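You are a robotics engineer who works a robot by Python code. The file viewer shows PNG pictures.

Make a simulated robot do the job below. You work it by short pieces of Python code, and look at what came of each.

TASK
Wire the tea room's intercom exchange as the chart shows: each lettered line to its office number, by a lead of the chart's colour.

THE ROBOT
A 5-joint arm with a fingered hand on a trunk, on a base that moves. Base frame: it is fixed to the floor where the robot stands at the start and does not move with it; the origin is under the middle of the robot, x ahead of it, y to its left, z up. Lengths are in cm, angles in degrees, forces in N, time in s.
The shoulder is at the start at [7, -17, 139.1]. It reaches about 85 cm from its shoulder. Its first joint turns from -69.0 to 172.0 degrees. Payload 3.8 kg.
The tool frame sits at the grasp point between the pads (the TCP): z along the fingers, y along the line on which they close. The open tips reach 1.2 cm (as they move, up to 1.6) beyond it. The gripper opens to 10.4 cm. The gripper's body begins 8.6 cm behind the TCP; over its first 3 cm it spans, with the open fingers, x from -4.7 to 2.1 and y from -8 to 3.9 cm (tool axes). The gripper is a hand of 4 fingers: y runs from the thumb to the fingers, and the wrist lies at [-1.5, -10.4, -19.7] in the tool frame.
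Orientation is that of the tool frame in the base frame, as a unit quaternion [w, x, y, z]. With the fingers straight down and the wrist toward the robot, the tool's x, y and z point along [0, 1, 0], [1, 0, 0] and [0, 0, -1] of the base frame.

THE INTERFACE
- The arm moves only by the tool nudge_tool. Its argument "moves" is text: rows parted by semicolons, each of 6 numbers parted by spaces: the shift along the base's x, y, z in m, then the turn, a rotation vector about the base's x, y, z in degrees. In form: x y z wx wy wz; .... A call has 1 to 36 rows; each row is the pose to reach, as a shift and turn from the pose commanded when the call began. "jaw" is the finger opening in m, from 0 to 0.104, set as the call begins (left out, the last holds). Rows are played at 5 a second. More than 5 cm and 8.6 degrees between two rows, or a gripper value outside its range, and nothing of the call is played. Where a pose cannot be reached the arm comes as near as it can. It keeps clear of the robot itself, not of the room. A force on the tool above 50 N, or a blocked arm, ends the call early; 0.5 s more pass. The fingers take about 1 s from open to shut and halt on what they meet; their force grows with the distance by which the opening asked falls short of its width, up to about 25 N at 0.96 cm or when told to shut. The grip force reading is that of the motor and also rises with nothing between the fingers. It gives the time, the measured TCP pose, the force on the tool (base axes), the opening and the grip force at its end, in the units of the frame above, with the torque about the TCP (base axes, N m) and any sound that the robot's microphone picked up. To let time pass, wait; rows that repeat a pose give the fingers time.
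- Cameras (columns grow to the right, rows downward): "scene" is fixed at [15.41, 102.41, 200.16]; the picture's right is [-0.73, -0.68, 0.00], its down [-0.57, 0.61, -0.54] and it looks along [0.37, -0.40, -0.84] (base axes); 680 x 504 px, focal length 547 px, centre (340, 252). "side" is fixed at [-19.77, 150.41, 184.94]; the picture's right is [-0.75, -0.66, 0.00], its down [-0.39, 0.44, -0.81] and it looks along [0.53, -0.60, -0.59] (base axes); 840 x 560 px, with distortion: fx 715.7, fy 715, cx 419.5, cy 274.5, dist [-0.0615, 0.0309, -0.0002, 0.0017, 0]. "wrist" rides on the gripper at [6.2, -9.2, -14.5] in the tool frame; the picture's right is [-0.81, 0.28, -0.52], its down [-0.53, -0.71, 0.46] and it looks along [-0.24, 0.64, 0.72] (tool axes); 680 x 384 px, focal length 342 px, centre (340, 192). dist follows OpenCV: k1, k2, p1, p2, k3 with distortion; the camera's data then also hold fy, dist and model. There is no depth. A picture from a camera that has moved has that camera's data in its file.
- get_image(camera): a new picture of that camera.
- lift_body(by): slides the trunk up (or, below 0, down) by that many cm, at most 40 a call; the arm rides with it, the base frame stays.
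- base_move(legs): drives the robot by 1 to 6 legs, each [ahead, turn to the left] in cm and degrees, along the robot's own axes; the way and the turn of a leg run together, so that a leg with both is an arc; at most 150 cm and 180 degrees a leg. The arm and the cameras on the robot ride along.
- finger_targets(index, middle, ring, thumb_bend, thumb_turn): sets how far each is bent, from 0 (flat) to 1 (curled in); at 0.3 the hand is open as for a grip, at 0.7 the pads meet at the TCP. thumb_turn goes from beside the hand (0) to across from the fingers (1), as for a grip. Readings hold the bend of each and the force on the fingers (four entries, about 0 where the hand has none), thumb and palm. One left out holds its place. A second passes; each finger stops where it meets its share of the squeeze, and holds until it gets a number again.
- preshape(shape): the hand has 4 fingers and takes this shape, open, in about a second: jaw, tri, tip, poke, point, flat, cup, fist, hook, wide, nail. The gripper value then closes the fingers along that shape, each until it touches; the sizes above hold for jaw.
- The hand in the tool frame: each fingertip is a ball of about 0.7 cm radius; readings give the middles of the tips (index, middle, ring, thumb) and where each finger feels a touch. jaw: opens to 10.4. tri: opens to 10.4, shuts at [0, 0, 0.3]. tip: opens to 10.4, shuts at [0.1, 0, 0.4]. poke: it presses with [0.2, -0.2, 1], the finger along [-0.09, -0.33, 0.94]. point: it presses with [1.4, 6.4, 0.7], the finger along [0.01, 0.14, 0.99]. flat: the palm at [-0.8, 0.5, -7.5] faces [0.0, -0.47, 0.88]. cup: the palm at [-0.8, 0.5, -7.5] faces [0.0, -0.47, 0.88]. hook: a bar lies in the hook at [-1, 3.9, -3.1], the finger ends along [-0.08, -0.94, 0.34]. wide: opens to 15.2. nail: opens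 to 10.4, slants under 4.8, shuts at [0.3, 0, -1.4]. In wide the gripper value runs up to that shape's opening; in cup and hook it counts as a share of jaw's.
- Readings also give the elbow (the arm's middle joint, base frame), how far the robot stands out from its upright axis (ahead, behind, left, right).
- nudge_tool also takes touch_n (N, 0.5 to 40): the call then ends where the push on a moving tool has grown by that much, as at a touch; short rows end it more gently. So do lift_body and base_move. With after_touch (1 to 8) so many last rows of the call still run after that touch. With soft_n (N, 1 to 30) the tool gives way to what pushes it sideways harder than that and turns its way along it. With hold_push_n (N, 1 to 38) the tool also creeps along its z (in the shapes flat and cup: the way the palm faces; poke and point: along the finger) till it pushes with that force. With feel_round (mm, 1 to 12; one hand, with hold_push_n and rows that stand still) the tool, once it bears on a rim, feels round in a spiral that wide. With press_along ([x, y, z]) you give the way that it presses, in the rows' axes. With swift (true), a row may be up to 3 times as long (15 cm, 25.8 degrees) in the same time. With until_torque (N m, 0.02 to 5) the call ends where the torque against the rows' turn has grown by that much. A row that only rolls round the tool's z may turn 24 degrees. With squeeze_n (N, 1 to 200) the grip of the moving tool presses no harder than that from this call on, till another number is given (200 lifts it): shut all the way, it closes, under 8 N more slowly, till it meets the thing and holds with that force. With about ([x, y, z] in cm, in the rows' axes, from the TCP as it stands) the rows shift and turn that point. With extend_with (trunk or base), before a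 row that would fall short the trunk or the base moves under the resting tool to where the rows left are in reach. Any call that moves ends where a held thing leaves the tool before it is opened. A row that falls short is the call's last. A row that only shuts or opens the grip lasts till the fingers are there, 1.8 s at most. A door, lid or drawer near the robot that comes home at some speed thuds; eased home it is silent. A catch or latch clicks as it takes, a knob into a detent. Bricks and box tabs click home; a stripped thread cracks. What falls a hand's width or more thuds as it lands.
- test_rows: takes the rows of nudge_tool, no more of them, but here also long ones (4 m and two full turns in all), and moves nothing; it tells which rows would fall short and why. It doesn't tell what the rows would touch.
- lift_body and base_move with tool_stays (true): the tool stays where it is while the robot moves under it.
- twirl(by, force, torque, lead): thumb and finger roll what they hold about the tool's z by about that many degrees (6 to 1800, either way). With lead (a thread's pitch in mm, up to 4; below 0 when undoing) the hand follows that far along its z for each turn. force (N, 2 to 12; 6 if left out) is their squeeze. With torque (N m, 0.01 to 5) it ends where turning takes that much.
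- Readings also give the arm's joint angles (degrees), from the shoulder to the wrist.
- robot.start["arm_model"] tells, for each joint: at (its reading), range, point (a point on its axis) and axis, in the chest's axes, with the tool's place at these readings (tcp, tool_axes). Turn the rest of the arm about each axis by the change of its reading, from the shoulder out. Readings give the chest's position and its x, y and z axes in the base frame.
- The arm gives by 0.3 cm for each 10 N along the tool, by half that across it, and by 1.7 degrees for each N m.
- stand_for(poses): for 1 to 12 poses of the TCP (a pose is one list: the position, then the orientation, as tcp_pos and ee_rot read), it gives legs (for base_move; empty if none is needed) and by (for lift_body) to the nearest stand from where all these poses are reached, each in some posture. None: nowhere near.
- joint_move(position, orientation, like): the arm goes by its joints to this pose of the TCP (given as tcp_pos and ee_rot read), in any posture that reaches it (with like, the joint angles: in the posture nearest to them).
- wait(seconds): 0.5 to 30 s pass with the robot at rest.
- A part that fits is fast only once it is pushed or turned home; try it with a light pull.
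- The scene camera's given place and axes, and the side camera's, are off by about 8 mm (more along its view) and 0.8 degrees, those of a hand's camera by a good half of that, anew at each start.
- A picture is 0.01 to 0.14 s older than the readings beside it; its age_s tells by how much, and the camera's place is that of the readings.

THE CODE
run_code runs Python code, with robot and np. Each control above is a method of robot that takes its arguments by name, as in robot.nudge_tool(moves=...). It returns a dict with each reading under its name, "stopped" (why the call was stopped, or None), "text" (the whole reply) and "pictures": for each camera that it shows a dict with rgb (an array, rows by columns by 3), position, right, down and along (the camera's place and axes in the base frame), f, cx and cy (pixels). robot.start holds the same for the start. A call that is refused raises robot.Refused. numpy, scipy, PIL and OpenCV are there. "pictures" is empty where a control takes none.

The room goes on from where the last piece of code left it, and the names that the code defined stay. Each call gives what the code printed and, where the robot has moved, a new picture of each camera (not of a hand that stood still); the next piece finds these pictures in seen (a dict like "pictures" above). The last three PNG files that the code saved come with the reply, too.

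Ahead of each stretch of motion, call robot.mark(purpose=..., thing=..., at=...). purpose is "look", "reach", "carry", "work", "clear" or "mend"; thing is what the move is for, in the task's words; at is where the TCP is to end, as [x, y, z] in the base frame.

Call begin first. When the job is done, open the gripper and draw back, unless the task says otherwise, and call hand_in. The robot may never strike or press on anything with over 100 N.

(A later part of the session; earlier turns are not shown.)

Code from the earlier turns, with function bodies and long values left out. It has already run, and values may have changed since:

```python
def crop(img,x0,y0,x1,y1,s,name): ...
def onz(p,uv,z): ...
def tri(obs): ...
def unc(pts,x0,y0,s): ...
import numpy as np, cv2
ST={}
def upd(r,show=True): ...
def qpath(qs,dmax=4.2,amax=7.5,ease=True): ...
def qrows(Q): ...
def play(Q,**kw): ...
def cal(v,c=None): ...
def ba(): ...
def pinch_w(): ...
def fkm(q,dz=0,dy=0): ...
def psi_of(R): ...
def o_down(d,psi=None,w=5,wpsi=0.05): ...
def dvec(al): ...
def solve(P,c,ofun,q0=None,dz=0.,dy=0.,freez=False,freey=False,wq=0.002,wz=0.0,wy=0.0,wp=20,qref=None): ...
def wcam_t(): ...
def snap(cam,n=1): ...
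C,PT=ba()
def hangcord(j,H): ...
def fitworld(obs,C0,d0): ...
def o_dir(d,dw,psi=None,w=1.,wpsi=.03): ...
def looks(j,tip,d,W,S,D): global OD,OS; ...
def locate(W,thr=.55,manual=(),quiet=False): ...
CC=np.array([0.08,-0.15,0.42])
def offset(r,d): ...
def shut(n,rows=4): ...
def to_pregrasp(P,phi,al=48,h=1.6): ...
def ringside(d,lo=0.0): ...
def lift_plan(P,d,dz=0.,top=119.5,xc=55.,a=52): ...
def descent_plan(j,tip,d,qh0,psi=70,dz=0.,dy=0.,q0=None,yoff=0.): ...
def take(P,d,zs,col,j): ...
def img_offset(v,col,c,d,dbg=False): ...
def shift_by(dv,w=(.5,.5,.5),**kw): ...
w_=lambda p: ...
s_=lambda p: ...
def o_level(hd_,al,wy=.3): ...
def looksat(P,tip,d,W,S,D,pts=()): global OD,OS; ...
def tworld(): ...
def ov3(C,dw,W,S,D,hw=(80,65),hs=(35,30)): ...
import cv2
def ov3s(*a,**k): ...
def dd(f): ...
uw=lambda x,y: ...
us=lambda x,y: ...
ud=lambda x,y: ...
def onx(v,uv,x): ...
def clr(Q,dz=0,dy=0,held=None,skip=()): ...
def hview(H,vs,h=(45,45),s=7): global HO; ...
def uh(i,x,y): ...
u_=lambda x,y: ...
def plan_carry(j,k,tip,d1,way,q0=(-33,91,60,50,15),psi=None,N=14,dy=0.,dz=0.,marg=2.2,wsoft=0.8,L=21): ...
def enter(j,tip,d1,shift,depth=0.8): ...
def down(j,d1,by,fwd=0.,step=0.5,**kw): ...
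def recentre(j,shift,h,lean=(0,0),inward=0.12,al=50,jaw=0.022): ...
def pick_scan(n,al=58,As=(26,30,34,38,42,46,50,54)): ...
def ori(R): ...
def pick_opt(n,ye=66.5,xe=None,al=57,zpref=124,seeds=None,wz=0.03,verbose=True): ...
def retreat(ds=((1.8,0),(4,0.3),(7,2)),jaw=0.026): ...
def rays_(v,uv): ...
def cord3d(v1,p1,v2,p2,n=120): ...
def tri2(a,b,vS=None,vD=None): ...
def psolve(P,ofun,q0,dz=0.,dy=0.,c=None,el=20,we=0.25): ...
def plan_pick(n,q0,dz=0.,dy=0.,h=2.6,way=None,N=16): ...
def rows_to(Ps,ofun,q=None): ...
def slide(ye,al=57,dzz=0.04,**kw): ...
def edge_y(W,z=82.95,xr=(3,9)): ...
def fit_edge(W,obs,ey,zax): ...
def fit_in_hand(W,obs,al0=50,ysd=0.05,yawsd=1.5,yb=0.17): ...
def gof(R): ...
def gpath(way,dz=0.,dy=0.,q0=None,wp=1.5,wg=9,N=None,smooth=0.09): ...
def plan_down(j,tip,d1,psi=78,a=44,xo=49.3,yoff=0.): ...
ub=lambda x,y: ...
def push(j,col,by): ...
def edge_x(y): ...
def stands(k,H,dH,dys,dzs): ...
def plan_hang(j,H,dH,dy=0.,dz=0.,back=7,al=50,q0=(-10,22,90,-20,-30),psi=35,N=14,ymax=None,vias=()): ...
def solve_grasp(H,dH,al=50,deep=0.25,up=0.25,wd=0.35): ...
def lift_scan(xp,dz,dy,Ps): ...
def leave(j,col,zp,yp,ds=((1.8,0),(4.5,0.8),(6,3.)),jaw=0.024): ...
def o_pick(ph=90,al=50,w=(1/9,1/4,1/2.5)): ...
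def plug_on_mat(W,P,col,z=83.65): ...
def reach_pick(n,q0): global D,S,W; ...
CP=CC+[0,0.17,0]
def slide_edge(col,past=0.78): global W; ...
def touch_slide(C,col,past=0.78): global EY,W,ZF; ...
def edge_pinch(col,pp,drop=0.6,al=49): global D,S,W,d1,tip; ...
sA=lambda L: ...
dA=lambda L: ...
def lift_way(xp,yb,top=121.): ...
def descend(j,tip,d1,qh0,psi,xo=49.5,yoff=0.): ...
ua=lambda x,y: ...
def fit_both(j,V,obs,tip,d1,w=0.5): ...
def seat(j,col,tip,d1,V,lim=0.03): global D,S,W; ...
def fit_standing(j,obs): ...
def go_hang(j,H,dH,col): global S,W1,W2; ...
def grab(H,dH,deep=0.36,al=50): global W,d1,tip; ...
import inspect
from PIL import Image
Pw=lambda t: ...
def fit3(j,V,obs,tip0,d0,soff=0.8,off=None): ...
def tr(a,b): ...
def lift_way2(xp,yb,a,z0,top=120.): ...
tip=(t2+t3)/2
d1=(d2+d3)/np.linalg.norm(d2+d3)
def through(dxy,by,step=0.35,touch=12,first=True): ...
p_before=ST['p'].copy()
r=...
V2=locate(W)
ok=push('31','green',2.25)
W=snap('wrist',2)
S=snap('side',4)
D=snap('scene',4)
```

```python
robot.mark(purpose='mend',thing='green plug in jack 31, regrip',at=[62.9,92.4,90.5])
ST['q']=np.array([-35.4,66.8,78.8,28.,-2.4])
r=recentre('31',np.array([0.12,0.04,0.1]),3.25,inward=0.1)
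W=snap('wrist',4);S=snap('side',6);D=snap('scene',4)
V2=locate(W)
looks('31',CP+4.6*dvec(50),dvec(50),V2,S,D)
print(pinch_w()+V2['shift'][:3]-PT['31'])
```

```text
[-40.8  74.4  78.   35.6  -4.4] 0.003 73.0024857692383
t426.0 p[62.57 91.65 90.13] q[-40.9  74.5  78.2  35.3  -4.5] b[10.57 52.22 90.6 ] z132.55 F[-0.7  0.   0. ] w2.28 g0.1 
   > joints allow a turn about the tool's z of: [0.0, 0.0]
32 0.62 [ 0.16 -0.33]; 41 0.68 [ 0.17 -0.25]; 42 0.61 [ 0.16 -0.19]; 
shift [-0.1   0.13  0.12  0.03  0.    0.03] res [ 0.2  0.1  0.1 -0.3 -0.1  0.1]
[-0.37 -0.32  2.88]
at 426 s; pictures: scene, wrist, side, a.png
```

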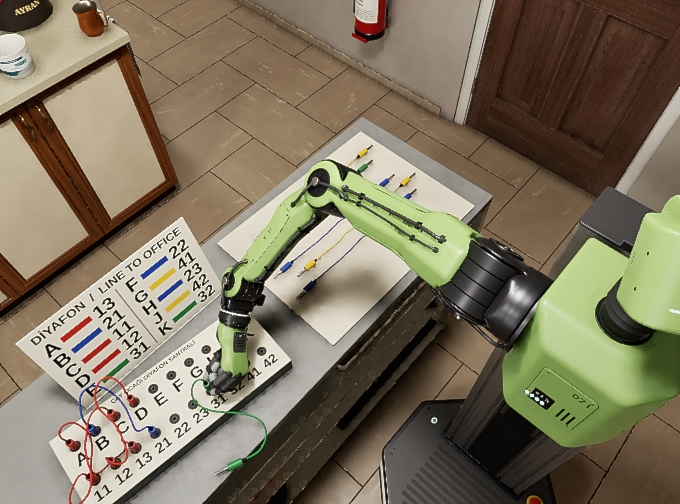

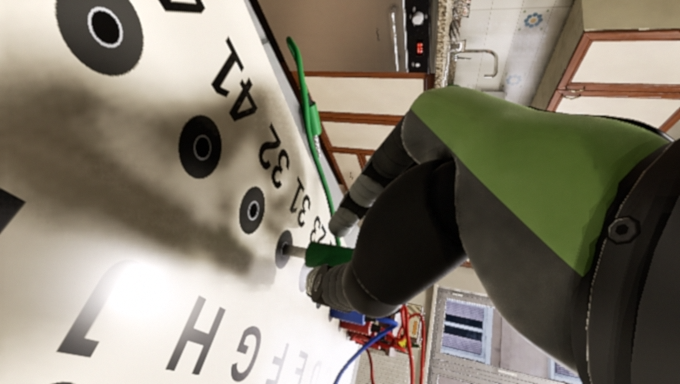

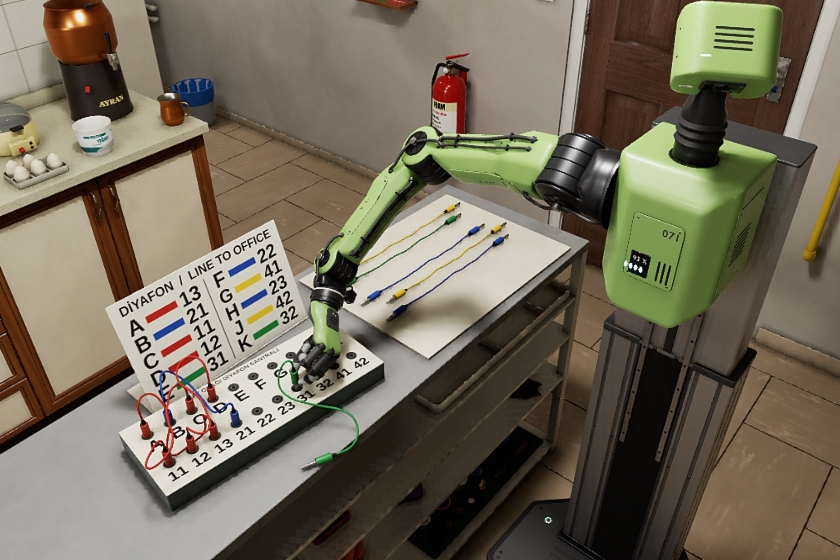

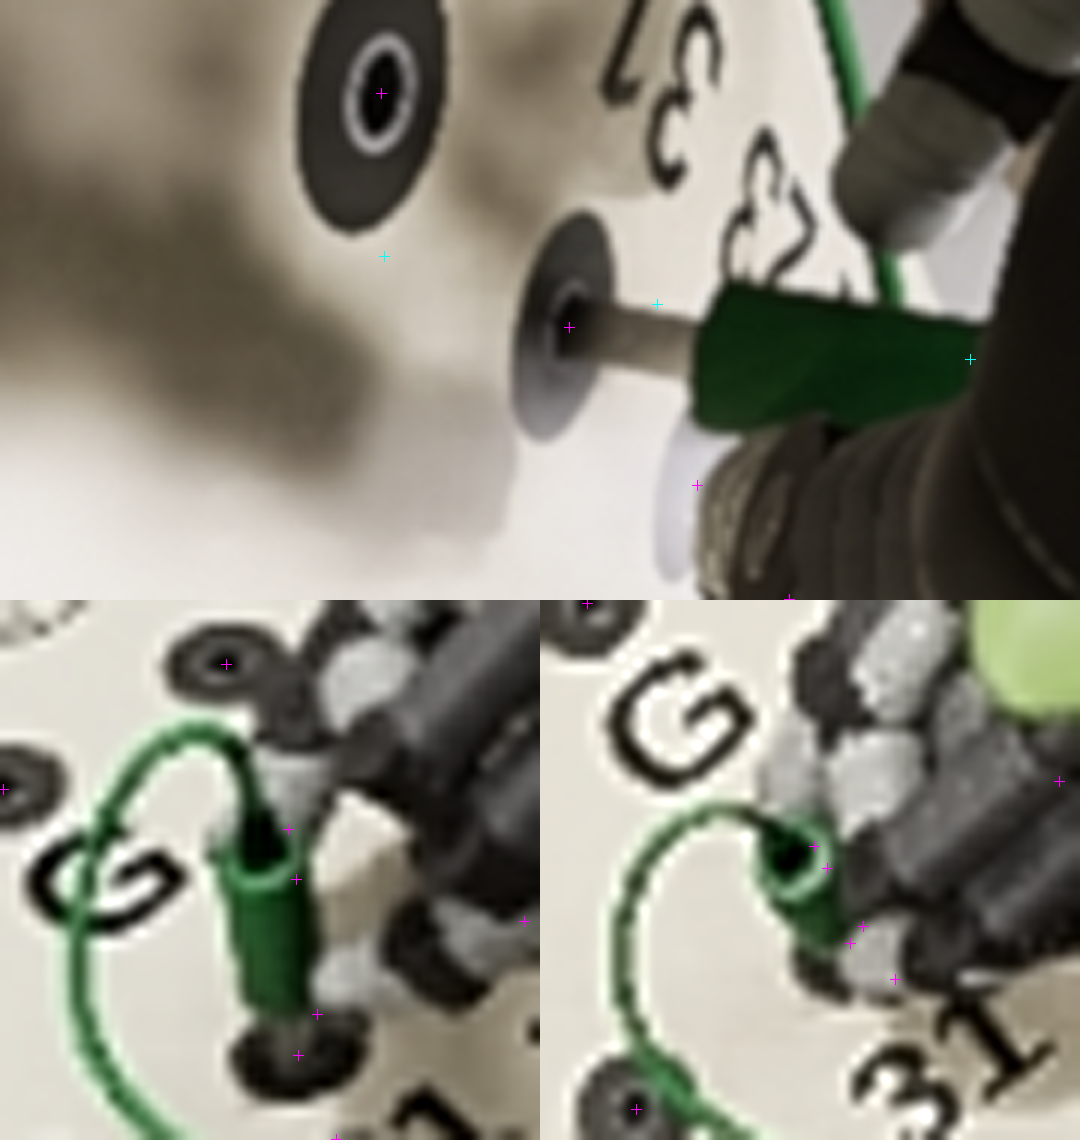

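```python
obs=[(V2,None,uw(590,328),0.4),(V2,None,uw(680,347),0.4),(V2,2.85,uw(717,356),0.8),(S,5.85,us(261,858),0.5),(D,5.85,ud(797,863),0.6)]
T,dw=fit_standing('31',obs)
print(T-PT['31'],dw)
Pc=V2['tp']+V2['tR']@CC; print('CC rel',Pc-PT['31'], 'target',T-4.55*dw-PT['31'], CC, CP)
```

```text
depth 1.38 lean deg [-0.06  1.4 ] [ 0.6 -0.3 -0.  -0.6  0.1 -0.1 -0.7 -0.2 -0.3 -0. ]
[-0.02 -0.   -1.38] [ 0.   -0.02 -1.  ]
CC rel [-0.14 -0.3   2.65] target [-0.02  0.11  3.17] [ 0.08 -0.15  0.42] [0.08 0.02 0.42]
at 426 s; pictures: none, as the robot has not moved
```

```python
p_b=ST['p'].copy()
r=shift_by(np.array([0.14,0.48,0.5])); print(ST['p']-p_b)
W=snap('wrist',3); V2=locate(W); print('CC rel',V2['tp']+V2['tR']@CC-PT['31'])
r=shut(17,4); d1=ST['R'].T@np.array([0,0,-1.]); tip=CP+4.55*d1; o=offset(r,d1); print(o,d1)
W=snap('wrist',2);S=snap('side',4);D=snap('scene',4)
looks('31',tip,d1,W,S,D)
```

```text
t426.8 p[62.83 92.11 90.59] q[-40.7  75.2  78.   35.5  -3.7] b[10.57 52.22 90.6 ] z132.55 F[-0.3 -0.1 -0.1] w2.24 g0.0 
   > joints allow a turn about the tool's z of: [0.0, 0.0]
[0.26 0.46 0.46]
31 0.57 [-0.02 -0.01]; 32 0.71 [-0.01 -0.03]; 41 0.77 [-0.01 -0.02]; 
shift [ 0.02  0.01  0.   -0.02  0.   -0.01] res [-0.1 -0.   0.1  0.1  0.  -0. ]
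CC rel [0.09 0.04 3.15]
t428.8 p[62.77 92.09 90.59] q[-40.6  75.1  78.   35.6  -3.7] b[10.57 52.22 90.6 ] z132.45 F[ 0.9 -0.5  1.6] w1.01 g17.0 
   > mean force: [-0.24, -0.28, 0.73]
   > touch: [[0.24, 0.74, 0.51], -, -, [-0.02, -0.64, 0.38]]
   > joints allow a turn about the tool's z of: [0.0, 0.0]
0.3086479429556578 [0.76 0.   0.65]
at 429 s; pictures: scene, wrist, side, a.png
```

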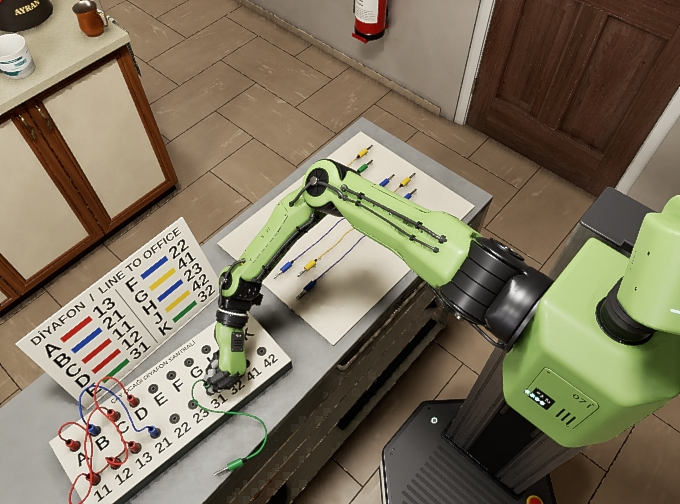

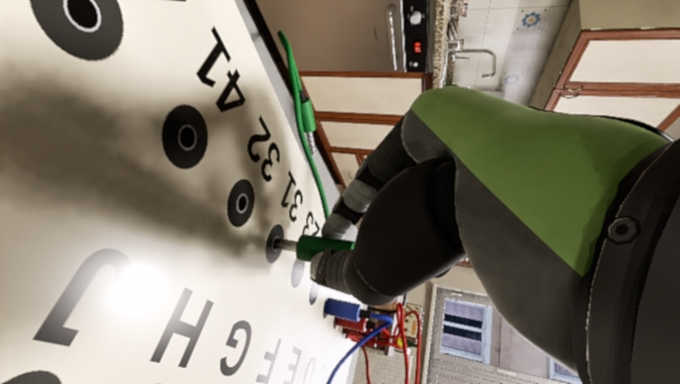

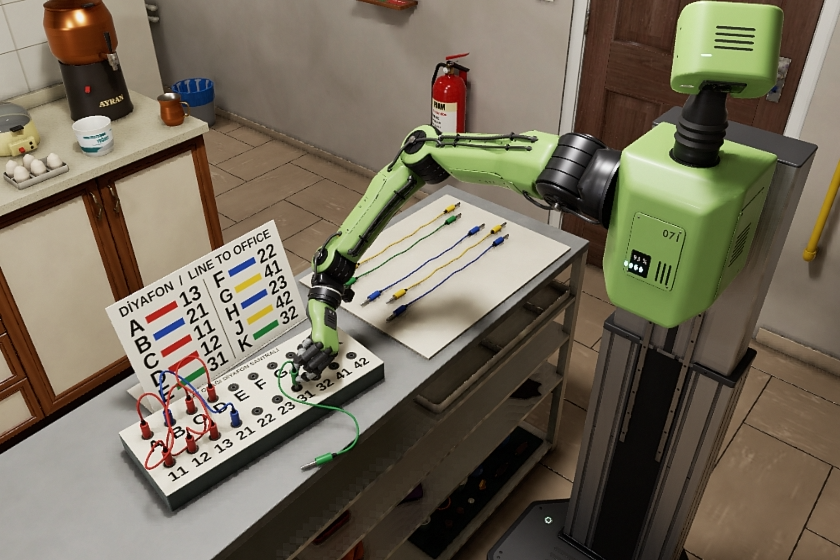

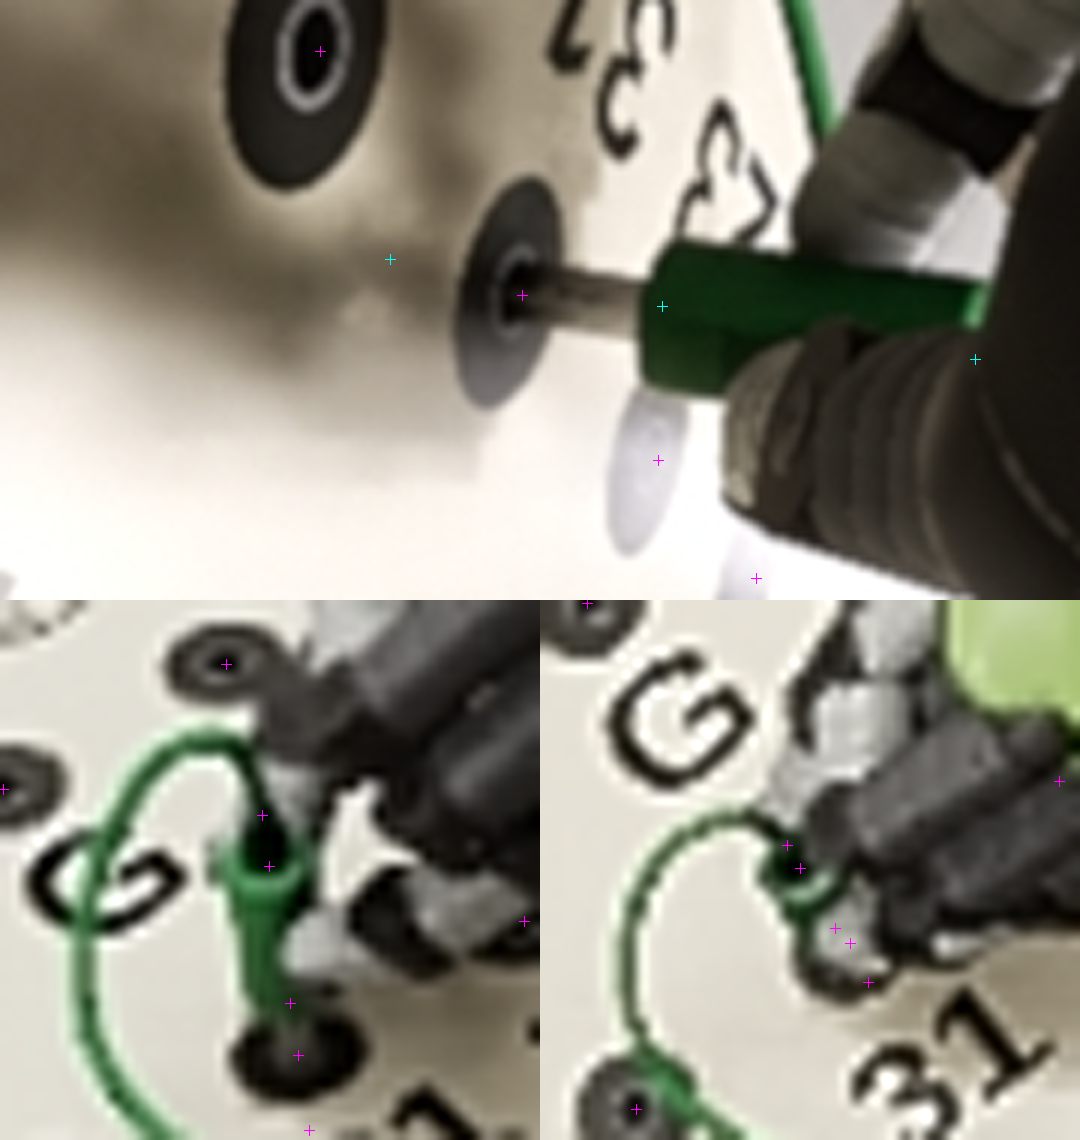

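```python
p_b=ST['p'].copy()
hz=np.array([np.cos(np.radians(psi_of(ST['R']))),np.sin(np.radians(psi_of(ST['R']))),0])
dv=hz*0.31+[-0.04,0,0]
r=upd(robot.nudge_tool(moves='0 0 0 0 0 0; 0 0 0 0 0 0; %.5f %.5f 0 0 0 0; %.5f %.5f 0 0 0 0'%(dv[0]/100,dv[1]/100,dv[0]/100,dv[1]/100),jaw=0.019)); print(ST['p']-p_b)
r=shut(17,4); o=offset(r,d1); print(o)
W=snap('wrist',2);S=snap('side',4);D=snap('scene',4)
looks('31',tip,d1,W,S,D)
```

```text
t430.8 p[62.72 92.22 90.63] q[-40.5  75.3  78.3  35.1  -3.5] b[10.57 52.22 90.6 ] z132.45 F[ 1.   0.1 -0.9] w1.92 g0.0 
   > joints allow a turn about the tool's z of: [0.0, 0.0]
[-0.05  0.13  0.04]
t432.8 p[62.73 92.21 90.62] q[-40.5  75.3  78.2  35.2  -3.5] b[10.57 52.22 90.6 ] z132.45 F[-0.7 -0.6  0.2] w0.78 g16.8 
   > mean force: [-0.17, 0.3, 0.13]
   > touch: [[0.09, 0.75, 0.4], -, -, [-0.02, -0.83, 0.29]]
   > joints allow a turn about the tool's z of: [0.0, 0.0]
0.023255396354623134
at 433 s; pictures: scene, wrist, side, a.png
```

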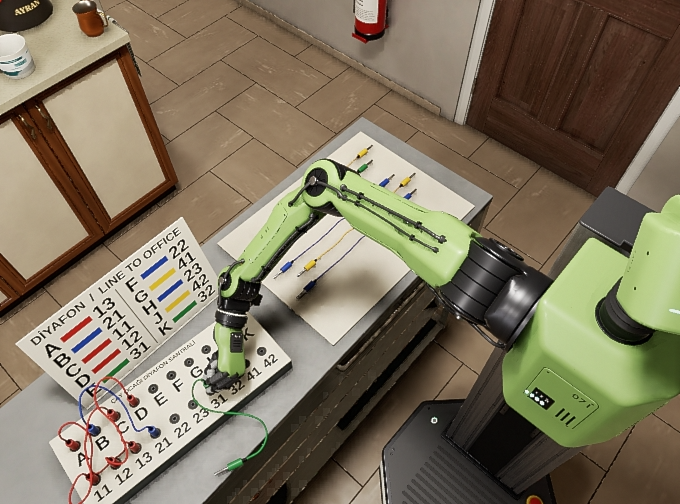

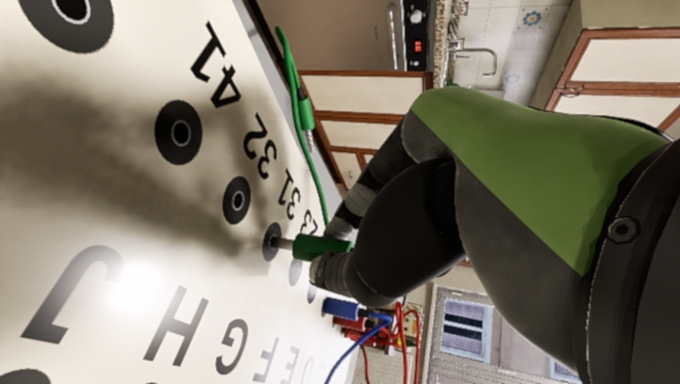

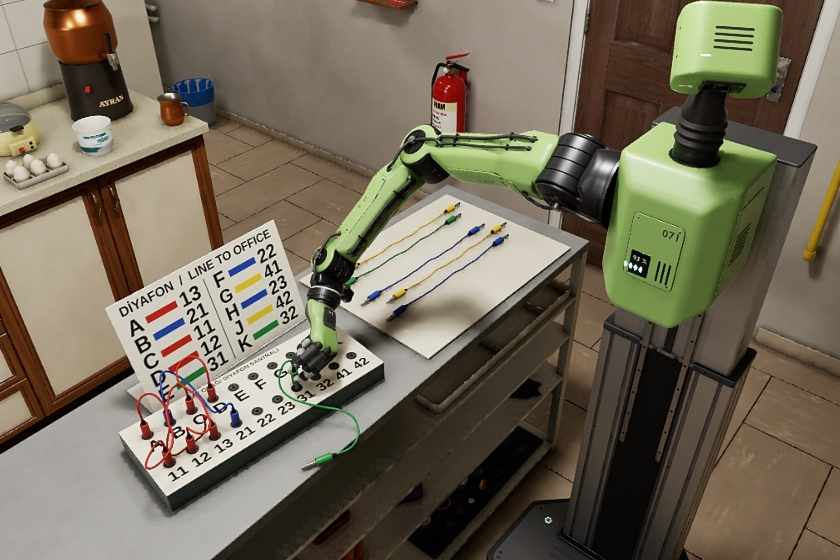

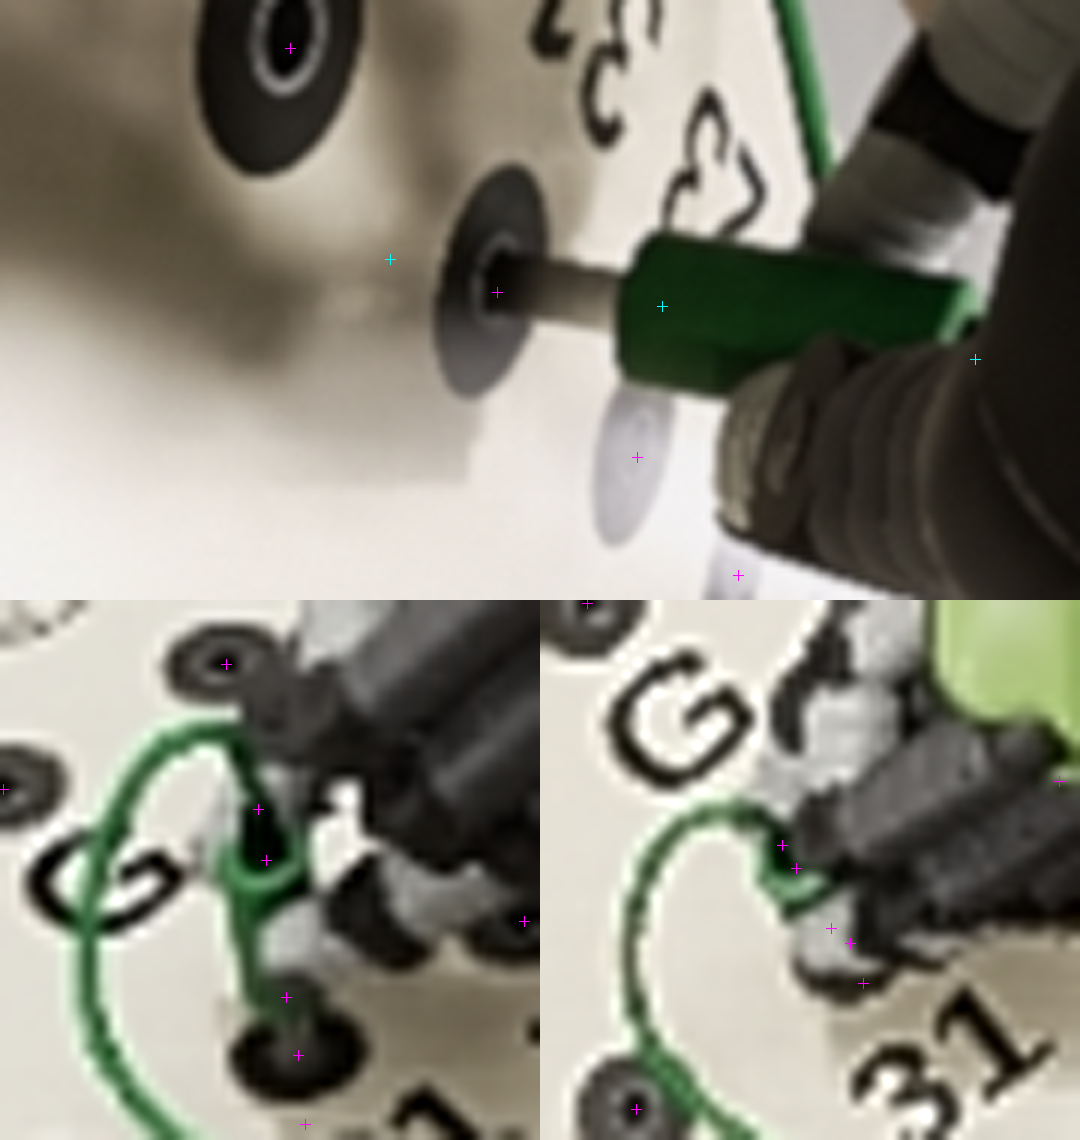

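```python
robot.mark(purpose='work',thing='green plug into jack 31',at=[62.8,92.3,89.0])
ok=push('31','green',2.1); print(ok)
W=snap('wrist',2);S=snap('side',4);D=snap('scene',4)
looks('31',tip,d1,W,S,D)
```

```text
t434.5 p[62.74 92.27 88.83] q[-40.4  75.4  78.2  35.3  -3.5] b[10.57 52.22 90.6 ] z130.47 F[ 0.7 -4.3 10.9] w0.77 g16.8 
   > touch: [[0.12, 0.7, 0.44], -, -, [-0.15, -0.78, 0.33]]
   > heard: snap
t435.6 p[62.71 92.32 89.36] q[-40.6  75.2  78.2  35.1  -3.5] b[10.57 52.23 90.6 ] z131.25 F[0.2 1.  0.6] w0.87 g17.4 
   > touch: [[0.43, 0.73, 0.47], -, -, [0.14, -0.76, 0.31]]
pull -0.6 N
True
at 436 s; pictures: scene, wrist, side, a.png
```

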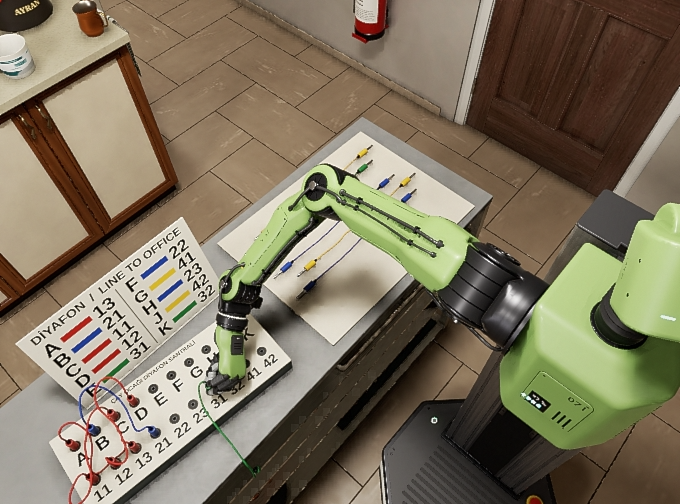

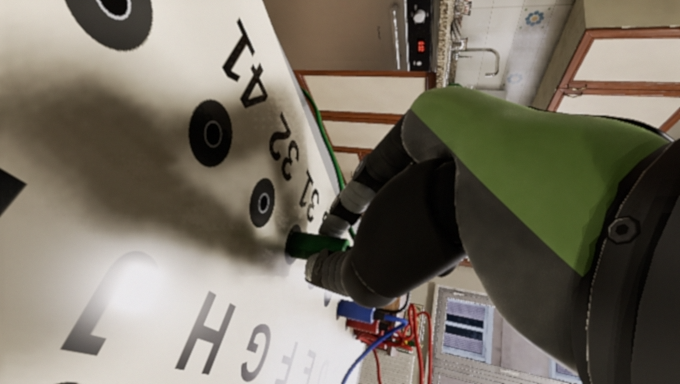

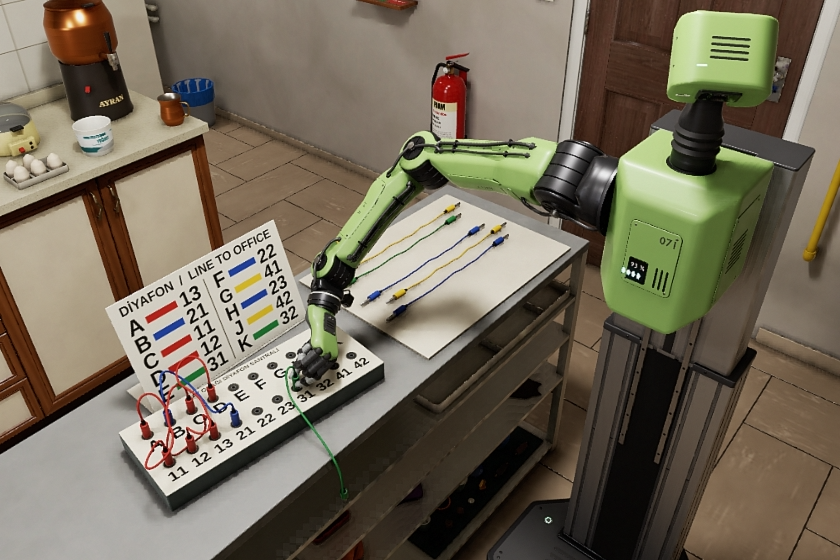

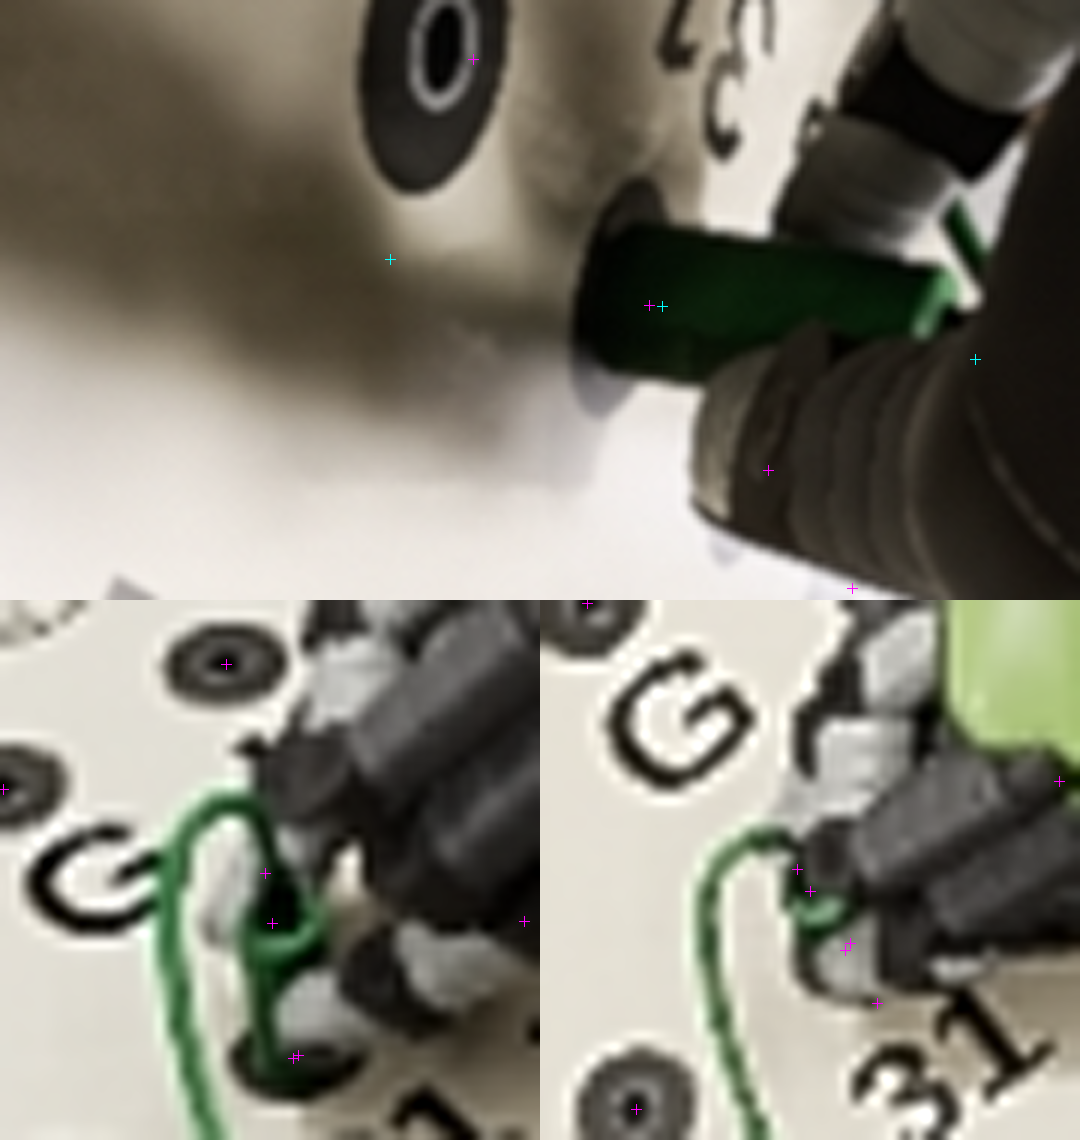

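```python
S=snap('side',8);D=snap('scene',8)
crop(S['rgb'],290,420,400,540,8,'a.png'); crop(D['rgb'],210,410,310,504,8,'b.png')
```

```text
at 440 s; pictures: a.png, b.png
```

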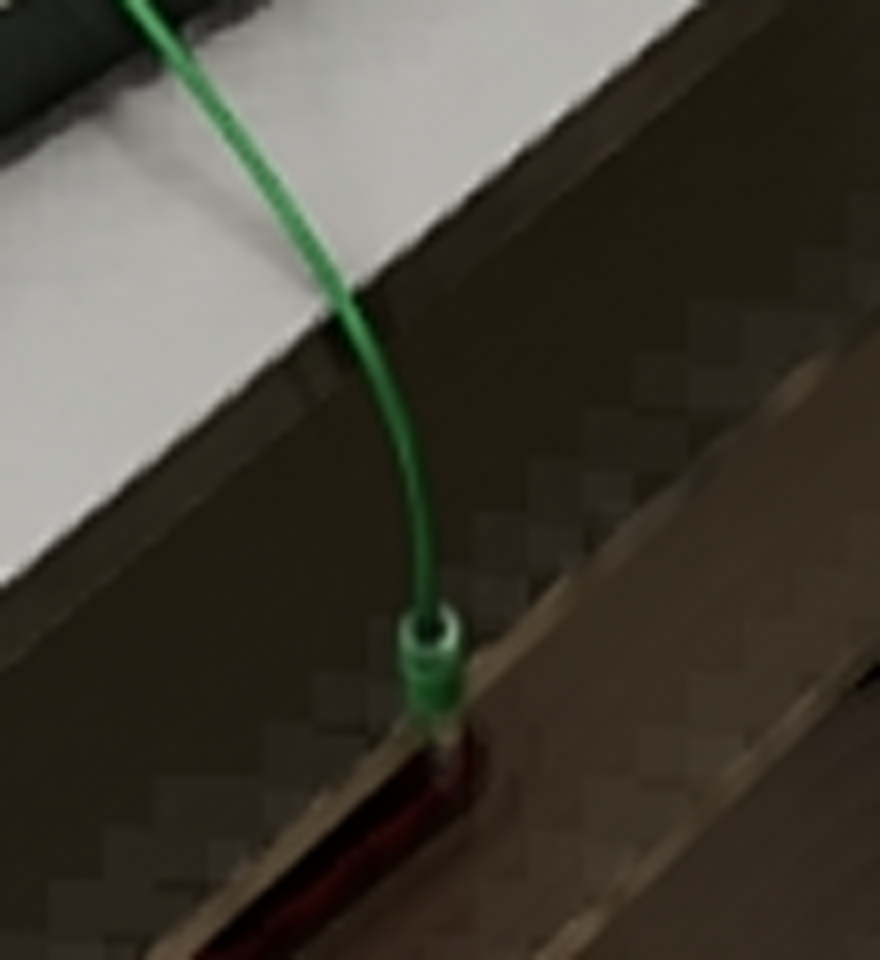

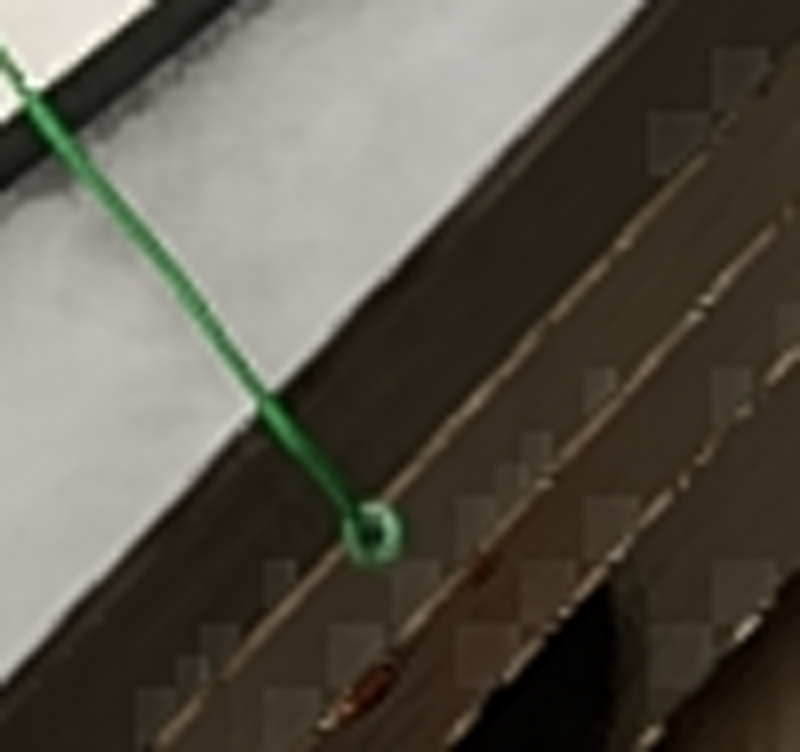

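```python
print(tri([(cal(S),unc([(430,630)],290,420,8)[0]),(cal(D),unc([(373,533)],210,410,8)[0])]))
print(onz(cal(S),unc([(342,300)],290,420,8)[0],82.55))
S=snap('side',4);D=snap('scene',4)
a=cv2.resize(S['rgb'][420:540,290:400],None,fx=6,fy=6,interpolation=cv2.INTER_CUBIC); b=cv2.resize(D['rgb'][384:504,210:320],None,fx=6,fy=6,interpolation=cv2.INTER_CUBIC)
Image.fromarray(np.hstack([a,b])).save('a.png')
```

```text
(array([46.93, 96.74, 71.41]), [np.float64(0.18240537846520263), np.float64(0.18269393448884955)])
[[48.42 97.04 82.55]]
at 443 s; pictures: a.png
```

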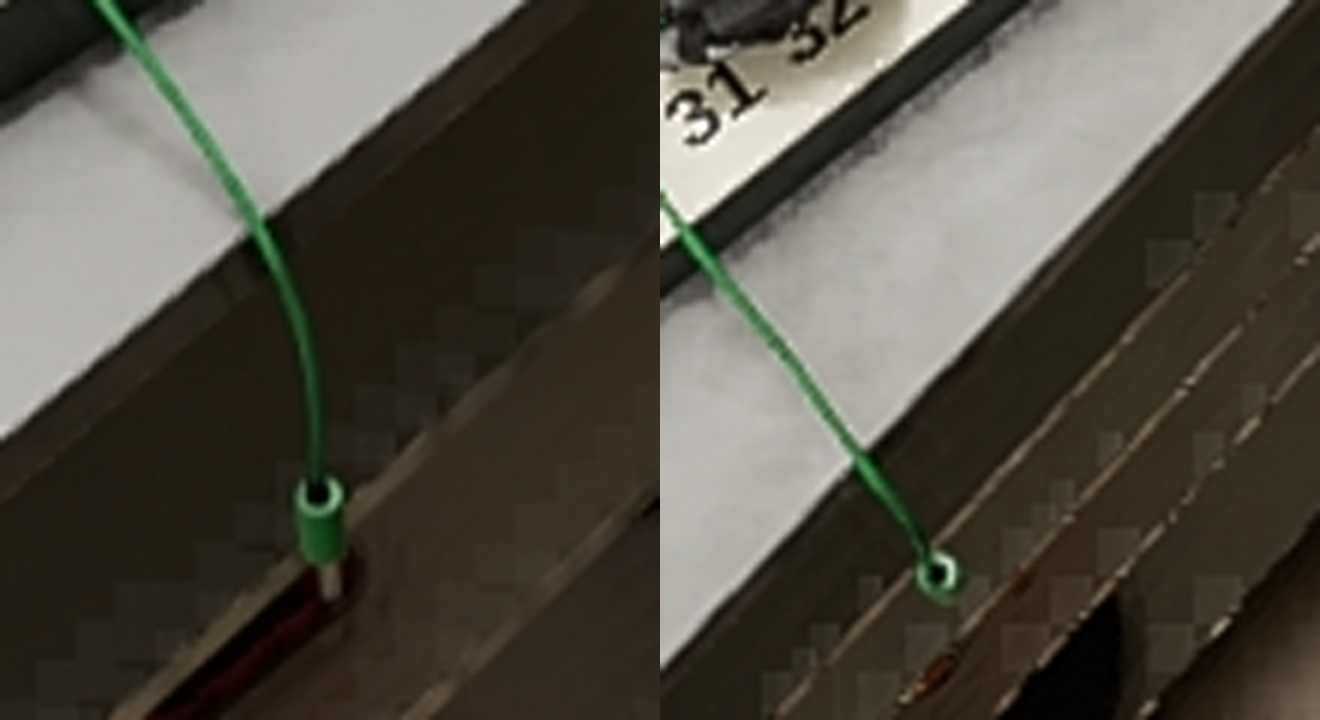

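```python
H=np.array([46.4,97.0,69.8]); dH=np.array([0.03,0,-1.]); dH/=np.linalg.norm(dH)
stands('E',H,dH,[0,4,8],[-8,-6,-3,0])
```

```text
0 -8 H [-18  25  95 -19 -37] psi 40 c 0.0 {'table': (0.8, 0, 4)} | E [-33  89  66  40  16] psi 65 c 0.0 {'panel': (2.0, 0, 2)}
0 -6 H [-17  23  90 -16 -39] psi 39 c 0.0 {'table': (0.8, 0, 4)} | E [-32  86  70  31  17] psi 59 c 0.0 {'panel': (2.0, 0, 2)}
0 -3 H [-15  21  83 -10 -42] psi 39 c 0.0 {'table': (0.8, 0, 4)} | E [-31  82  79   9  20] psi 44 c 0.0 {'panel': (2.0, 0, 2)}
0 0 H [-12  19  74  -4 -44] psi 39 c 0.0 {'table': (0.8, 0, 4)} | E [-21  68  85 -14  12] psi 29 c 38.5 {'panel': (1.8, 0, 4), 'D': (1.3, 0, 0), 'soft': (3.9, 0, 3)}
4 -8 H [-26  29  99 -15 -35] psi 43 c 0.0 {'table': (0.6, 0, 4)} | E [-35  89  57  59   8] psi 77 c 0.0 {'panel': (2.0, 0, 2)}
4 -6 H [-24  26  94 -12 -37] psi 42 c 0.0 {'table': (0.6, 0, 4)} | E [-35  86  60  53   9] psi 73 c 0.0 {'panel': (2.0, 0, 2)}
4 -3 H [-22  23  87  -7 -40] psi 42 c 0.0 {'table': (0.6, 0, 4)} | E [-35  83  64  42   9] psi 65 c 0.0 {'panel': (2.0, 0, 2)}
4 0 H [-18  21  78  -2 -43] psi 41 c 0.0 {'table': (0.7, 0, 4)} | E [-33  78  69  30  10] psi 56 c 0.0 {'panel': (2.0, 0, 2)}
8 -8 H [-33  33 101  -8 -33] psi 48 c 0.0 {'table': (0.2, 0, 17)} | E [-39  88  50  72   2] psi 85 c 0.0 {'panel': (2.0, 0, 2), 'chart': (2.0, 0, 17)}
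8 -6 H [-31  30  97  -6 -36] psi 46 c 0.0 {'table': (0.4, 0, 4)} | E [-39  86  53  67   2] psi 82 c 0.0 {'panel': (2.0, 0, 2), 'chart': (3.0, 0, 17)}
8 -3 H [-28  26  89  -2 -39] psi 45 c 0.0 {'table': (0.5, 0, 4)} | E [-38  83  57  58   3] psi 76 c 0.0 {'panel': (2.0, 0, 2)}
8 0 H [-25  22  81   2 -42] psi 43 c 0.0 {'table': (0.5, 0, 4)} | E [-37  79  61  49   3] psi 69 c 0.0 {'panel': (2.0, 0, 2)}
at 443 s; pictures: none, as the robot has not moved
```

```python
dd(plan_hang); dd(hangcord); dd(solve_grasp); dd(fitworld); dd(hview)
```

```text
ym 
 solve + NULL H CC o_dir + NULL dvec + NULL al call dH, psi 1 0.01 call q0, dz dy ('q0', 'dz', 'dy') call_kw unpack_se =qg pop_top =_, c 
 fkm + NULL qg, dz dy call unpack_se =p =R 
 solve + NULL H, back R None None build_sli 2 build_tup binary_su * - CC o_full + NULL R (0.3, 0.3, 0.3) call qg, dz dy ('q0', 'dz', 'dy') call_kw unpack_se =qp pop_top =_ =c2 
 print + NULL 'grasp' np round + NULL|self qg call 'psi %.0f' psi_of + NULL R call % round + NULL c 2 call clr + NULL qg build_lis dz, dy call 'pre' np round + NULL|self qp call round + NULL c2 2 call clr + NULL qp build_lis dz, dy call clr + NULL qp build_lis 0 0 call call pop_top 
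 ymax to L1 min + NULL PT j binary_su 1 binary_su H 1 binary_su call 4.0 - to L2 ymax =ym 
 ym build_tup <code object <lambda> at 0x7f6ac11a5470, file "code173", line 13> make_func closure =ex 
 CORDS append + NULL|self hangcord + NULL j, H call call pop_top 
 
 plan + NULL ST 'q' binary_su qp CC list + NULL vias call 0 N 2.8 1.5 ex ('vias', 'dz', 'N', 'marg', 'wsoft', 'extra') call_kw =K 
 qpath + NULL K 3.8 ('dmax',) call_kw =Q print + NULL len + NULL Q call clr + NULL Q 2 None binary_sl call call pop_top 
 CORDS pop + NULL|self call pop_top 
 Q qg qp build_tup return_va push_exc_ 
 CORDS pop + NULL|self call pop_top reraise copy pop_excep reraise copy_free np maximum + NULL|self 0 P None None build_sli 3 None build_sli 1 build_tup binary_su ym - call 3 * return_va

 PT j binary_su =J np array + NULL|self 48.3 H 1 binary_su 83.0 build_lis call =e, e J - build_lis (1, 1, 0) list_exte * =u, u np linalg norm + NULL|self u call /= =u 
 dense + NULL J build_lis (0, 0, 4.2) list_exte + J, u 0.7 * + build_lis (0, 0, 6.5) list_exte + J, u 3 * + build_lis (0, 0, 8) list_exte + J, u 6 * + build_lis (0, 0, 6.8) list_exte + e np array + NULL|self H call build_lis (0, 0, 3) list_exte + build_lis call return_va
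dH al wd ps 
 dvec + NULL al call =d psi_of + NULL ST 'R' binary_su call =ps 
 al dH ps wd build_tup <code object <lambda> at 0x7f6ac19caf10, file "code175", line 6> make_func closure =of 
 solve + NULL H, up dH * - CC of ST 'q' binary_su ('q0',) call_kw unpack_se =qg pop_top =_, c 
 fkm + NULL qg call unpack_se =p, R R np array + NULL|self d 2 binary_su unary_neg 0 d 0 binary_su build_lis call @ =n 
 H, up dH * - deep, n * + =T 
 CC build_lis (0, 0.15, 0) list_exte + =cc 
 solve + NULL T, cc of, qg ('q0',) call_kw unpack_se =qg pop_top =_, c 
 fkm + NULL qg call unpack_se =p, R 
 solve + NULL T 2.5 R None None build_sli 2 build_tup binary_su * - cc o_full + NULL R (0.3, 0.3, 0.3) call qg ('q0',) call_kw unpack_se =qm pop_top =_ =c2 
 print + NULL np round + NULL|self qg 1 call 'psi %.0f' psi_of + NULL R call % round + NULL c 3 call R T dH @ clr + NULL qg build_lis call np round + NULL|self qm 1 call call pop_top 
 qg qm build_tup return_va copy_free np r_ np degrees + NULL|self np arctan2 R T dH @ 0 2 build_lis binary_su call_func call al - np degrees + NULL|self R T dH @ 1 binary_su call wd * psi_of + NULL R call ps - 0.12 * build_tup binary_su return_va
obs d0 un 
 np array + NULL|self d0 float call =d0 d0 np linalg norm + NULL|self d0 call /= =d0 
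 d0 build_tup <code object un at 0x7f6ac19de550, file "<string>", line 4> make_func closure =un 
 obs un build_tup <code object res at 0x55af12b2f4b0, file "<string>", line 6> make_func closure =res 
 least_squares + NULL res np r_ C0 0 0 0 build_tup binary_su call =s un s x call unpack_se =Cc, d np sqrt + NULL|self np diag + NULL|self np linalg inv + NULL|self s jac T s jac @ call call call =sd 
 print + NULL 'centre' Cc 'dir' d 'sd' sd 'res' np round + NULL|self s fun 1 call call pop_top Cc, d build_tup return_va copy_free 
 d0 np cross + NULL|self x 3 6 binary_sl d0 call + =d, d np linalg norm + NULL|self d call /= =d, x None 3 binary_sl d build_tup return_va copy_free 
 un x call unpack_se =Cc, d Cc 4.35 d * + =T build_lis =r 
 obs get_iter to L3 unpack_se =v, s =uv, sg 
 cal + NULL v call =cv 
 s to L2 
 proj + NULL cv, T T 5 d * - build_lis call unpack_se =a, b b, a - np linalg norm + NULL|self b, a - call / =t np array + NULL|self uv call a - =e, r append + NULL|self e 0 binary_su t 1 binary_su * e 1 binary_su t 0 binary_su * - sg / build_lis call pop_top to L1 
 r append + NULL|self proj + NULL cv, T s, d * - call 0 binary_su uv - sg / call pop_top to L1 
 end_for pop_top 
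 r append + NULL|self x 3 6 binary_sl 0.3 / call pop_top np concatenate + NULL|self r call return_va

 build_lis =ims build_lis =HO 
 vs get_iter extended_ to L4 =v 
 proj + NULL cal + NULL v call H None binary_su call 0 binary_su =u, v 'rgb' binary_su shape None 2 binary_sl unpack_se =hh, ww 
 v 'cam' binary_su 'wrist' bool(==) to L2 1 to L3 2 =k 
 h 0 binary_su k // h 1 binary_su k // =hy, hx 
 int + NULL np clip + NULL|self u 0 binary_su hx - 0 ww 2 hx * - call call =x0 int + NULL np clip + NULL|self u 1 binary_su hy - 0 hh 2 hy * - call call =y0 
 cv2 resize + NULL|self np clip + NULL|self v 'rgb' binary_su 0 255 call astype + NULL|self 'uint8' call y0, y0 2 hy * + build_sli x0, x0 2 hx * + build_sli build_tup binary_su None s, k * s, k * cv2 INTER_CUBIC ('fx', 'fy', 'interpolation') call_kw =im 
 255 im 255.0 / 0.7 ** * astype + NULL|self 'uint8' call =im 
 np pad + NULL|self im 0 2 h 1 binary_su * s * im shape 0 binary_su - build_tup 0 2 h 0 binary_su * s * im shape 1 binary_su - build_tup (0, 0) build_tup call =im 
 HO append + NULL|self x0, y0 s, k * sum + NULL <code object <genexpr> at 0x7f6ac1162010, file "code128", line 17> make_func ims get_iter call call build_tup call pop_top ims append + NULL|self im call pop_top extended_ to L1 
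 end_for pop_top 
 Image fromarray + NULL|self np hstack + NULL|self ims call call save + NULL|self 'a.png' call pop_top None 
 return_ge pop_top .0 get_iter to L3 =i, i shape 1 binary_su yield_val pop_top to L2 end_for pop_top None INTRINSIC_STOPITERATION_ERROR reraise
at 443 s; pictures: none, as the robot has not moved
```

```python
def plan_to_hang(j,H,dH,dz,ds=((1.8,0),(4.2,1.2),(5.5,4.)),**kw):
    qs=retreat(ds); Q1=qpath(qs,dmax=2.4); print('retreat',clr(Q1[1:]))
    q_=ST['q'].copy(); ST['q']=np.array(qs[-1])
    try: Q2,qg,qp=plan_hang(j,H-[0,0,dz],dH,**kw)
    finally: ST['q']=q_
    print('trunk',[clr([qp],f*dz) for f in (0,0.5,1)])
    return Q1,Q2,qg,qp
Q1,Q2,qg,qp=plan_to_hang('31',H,dH,-6.5)
for q in Q2[::2]:
    p,R=fkm(q); print(np.round(q),np.round(p+R@CC,1),'psi %.0f'%psi_of(R), np.round(p+R@wcam_t()['position'],1))
```

```text
retreat {'panel': (3.9, 0, 4), '31': (0.4, 0, 1)}
grasp [-30.  37. 112. -22. -23.] psi 13 0.03 {'table': (2.4, 0, 4)} pre [-32.  32. 126. -35. -27.] 0.04 {} {}
20 {'table': (2.9, 6, 4), 'panel': (2.5, 0, 4)}
trunk [{}, {}, {}]
[-48.  87.  65.  78. -11.] [60.2 87.6 96.7] psi 112 [ 73.7  75.6 100.6]
[-50.  87.  73.  83. -11.] [53.3 85.2 97.5] psi 127 [68.9 75.2 99. ]
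[-52.  86.  86.  75. -13.] [46.3 84.2 96.5] psi 131 [62.5 75.  97. ]
[-54.  83.  96.  57. -12.] [42.6 84.3 93.3] psi 124 [57.5 73.2 95.3]
[-53.  75. 102.  41.  -8.] [41.6 84.3 89.9] psi 111 [53.5 70.4 93.4]
[-52.  64. 107.  26. -10.] [41.5 84.4 86.9] psi 95 [49.4 68.1 91. ]
[-50.  53. 112.   9. -14.] [41.  83.9 84.4] psi 78 [44.8 66.5 89.6]
[-50.  44. 119.  -8. -19.] [40.1 82.8 83.1] psi 63 [40.6 65.4 89.9]
[-45.  37. 126. -25. -24.] [39.4 83.9 84.3] psi 50 [37.3 67.1 91.8]
[-34.  33. 126. -35. -27.] [40.  90.4 87.2] psi 46 [36.1 73.3 93.4]
at 443 s; pictures: none, as the robot has not moved
```

```python
p,R=fkm(qg); print(H,dH,p+R@CC,R@dvec(50),ST['cp'])
q,_,_,c=solve(H+[0,0,6.5],CC,o_dir(dvec(50),dH,35,1,0.01),q0=(-17,23,90,-16,-39)); p,R=fkm(q); print(q,c,p+R@CC,psi_of(R))
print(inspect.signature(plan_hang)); import dis; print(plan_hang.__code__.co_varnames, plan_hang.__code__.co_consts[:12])
```

```text
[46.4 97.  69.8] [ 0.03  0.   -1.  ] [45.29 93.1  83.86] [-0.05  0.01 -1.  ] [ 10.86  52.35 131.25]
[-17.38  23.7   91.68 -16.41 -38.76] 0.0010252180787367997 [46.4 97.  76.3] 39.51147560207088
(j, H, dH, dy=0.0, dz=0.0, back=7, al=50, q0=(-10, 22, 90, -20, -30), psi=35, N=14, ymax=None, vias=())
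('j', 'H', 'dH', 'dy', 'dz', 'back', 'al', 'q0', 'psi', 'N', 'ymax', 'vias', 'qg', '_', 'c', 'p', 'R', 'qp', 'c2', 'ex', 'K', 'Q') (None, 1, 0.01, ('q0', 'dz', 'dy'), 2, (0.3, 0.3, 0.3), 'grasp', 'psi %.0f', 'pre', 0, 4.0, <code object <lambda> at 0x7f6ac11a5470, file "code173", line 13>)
at 443 s; pictures: none, as the robot has not moved
```

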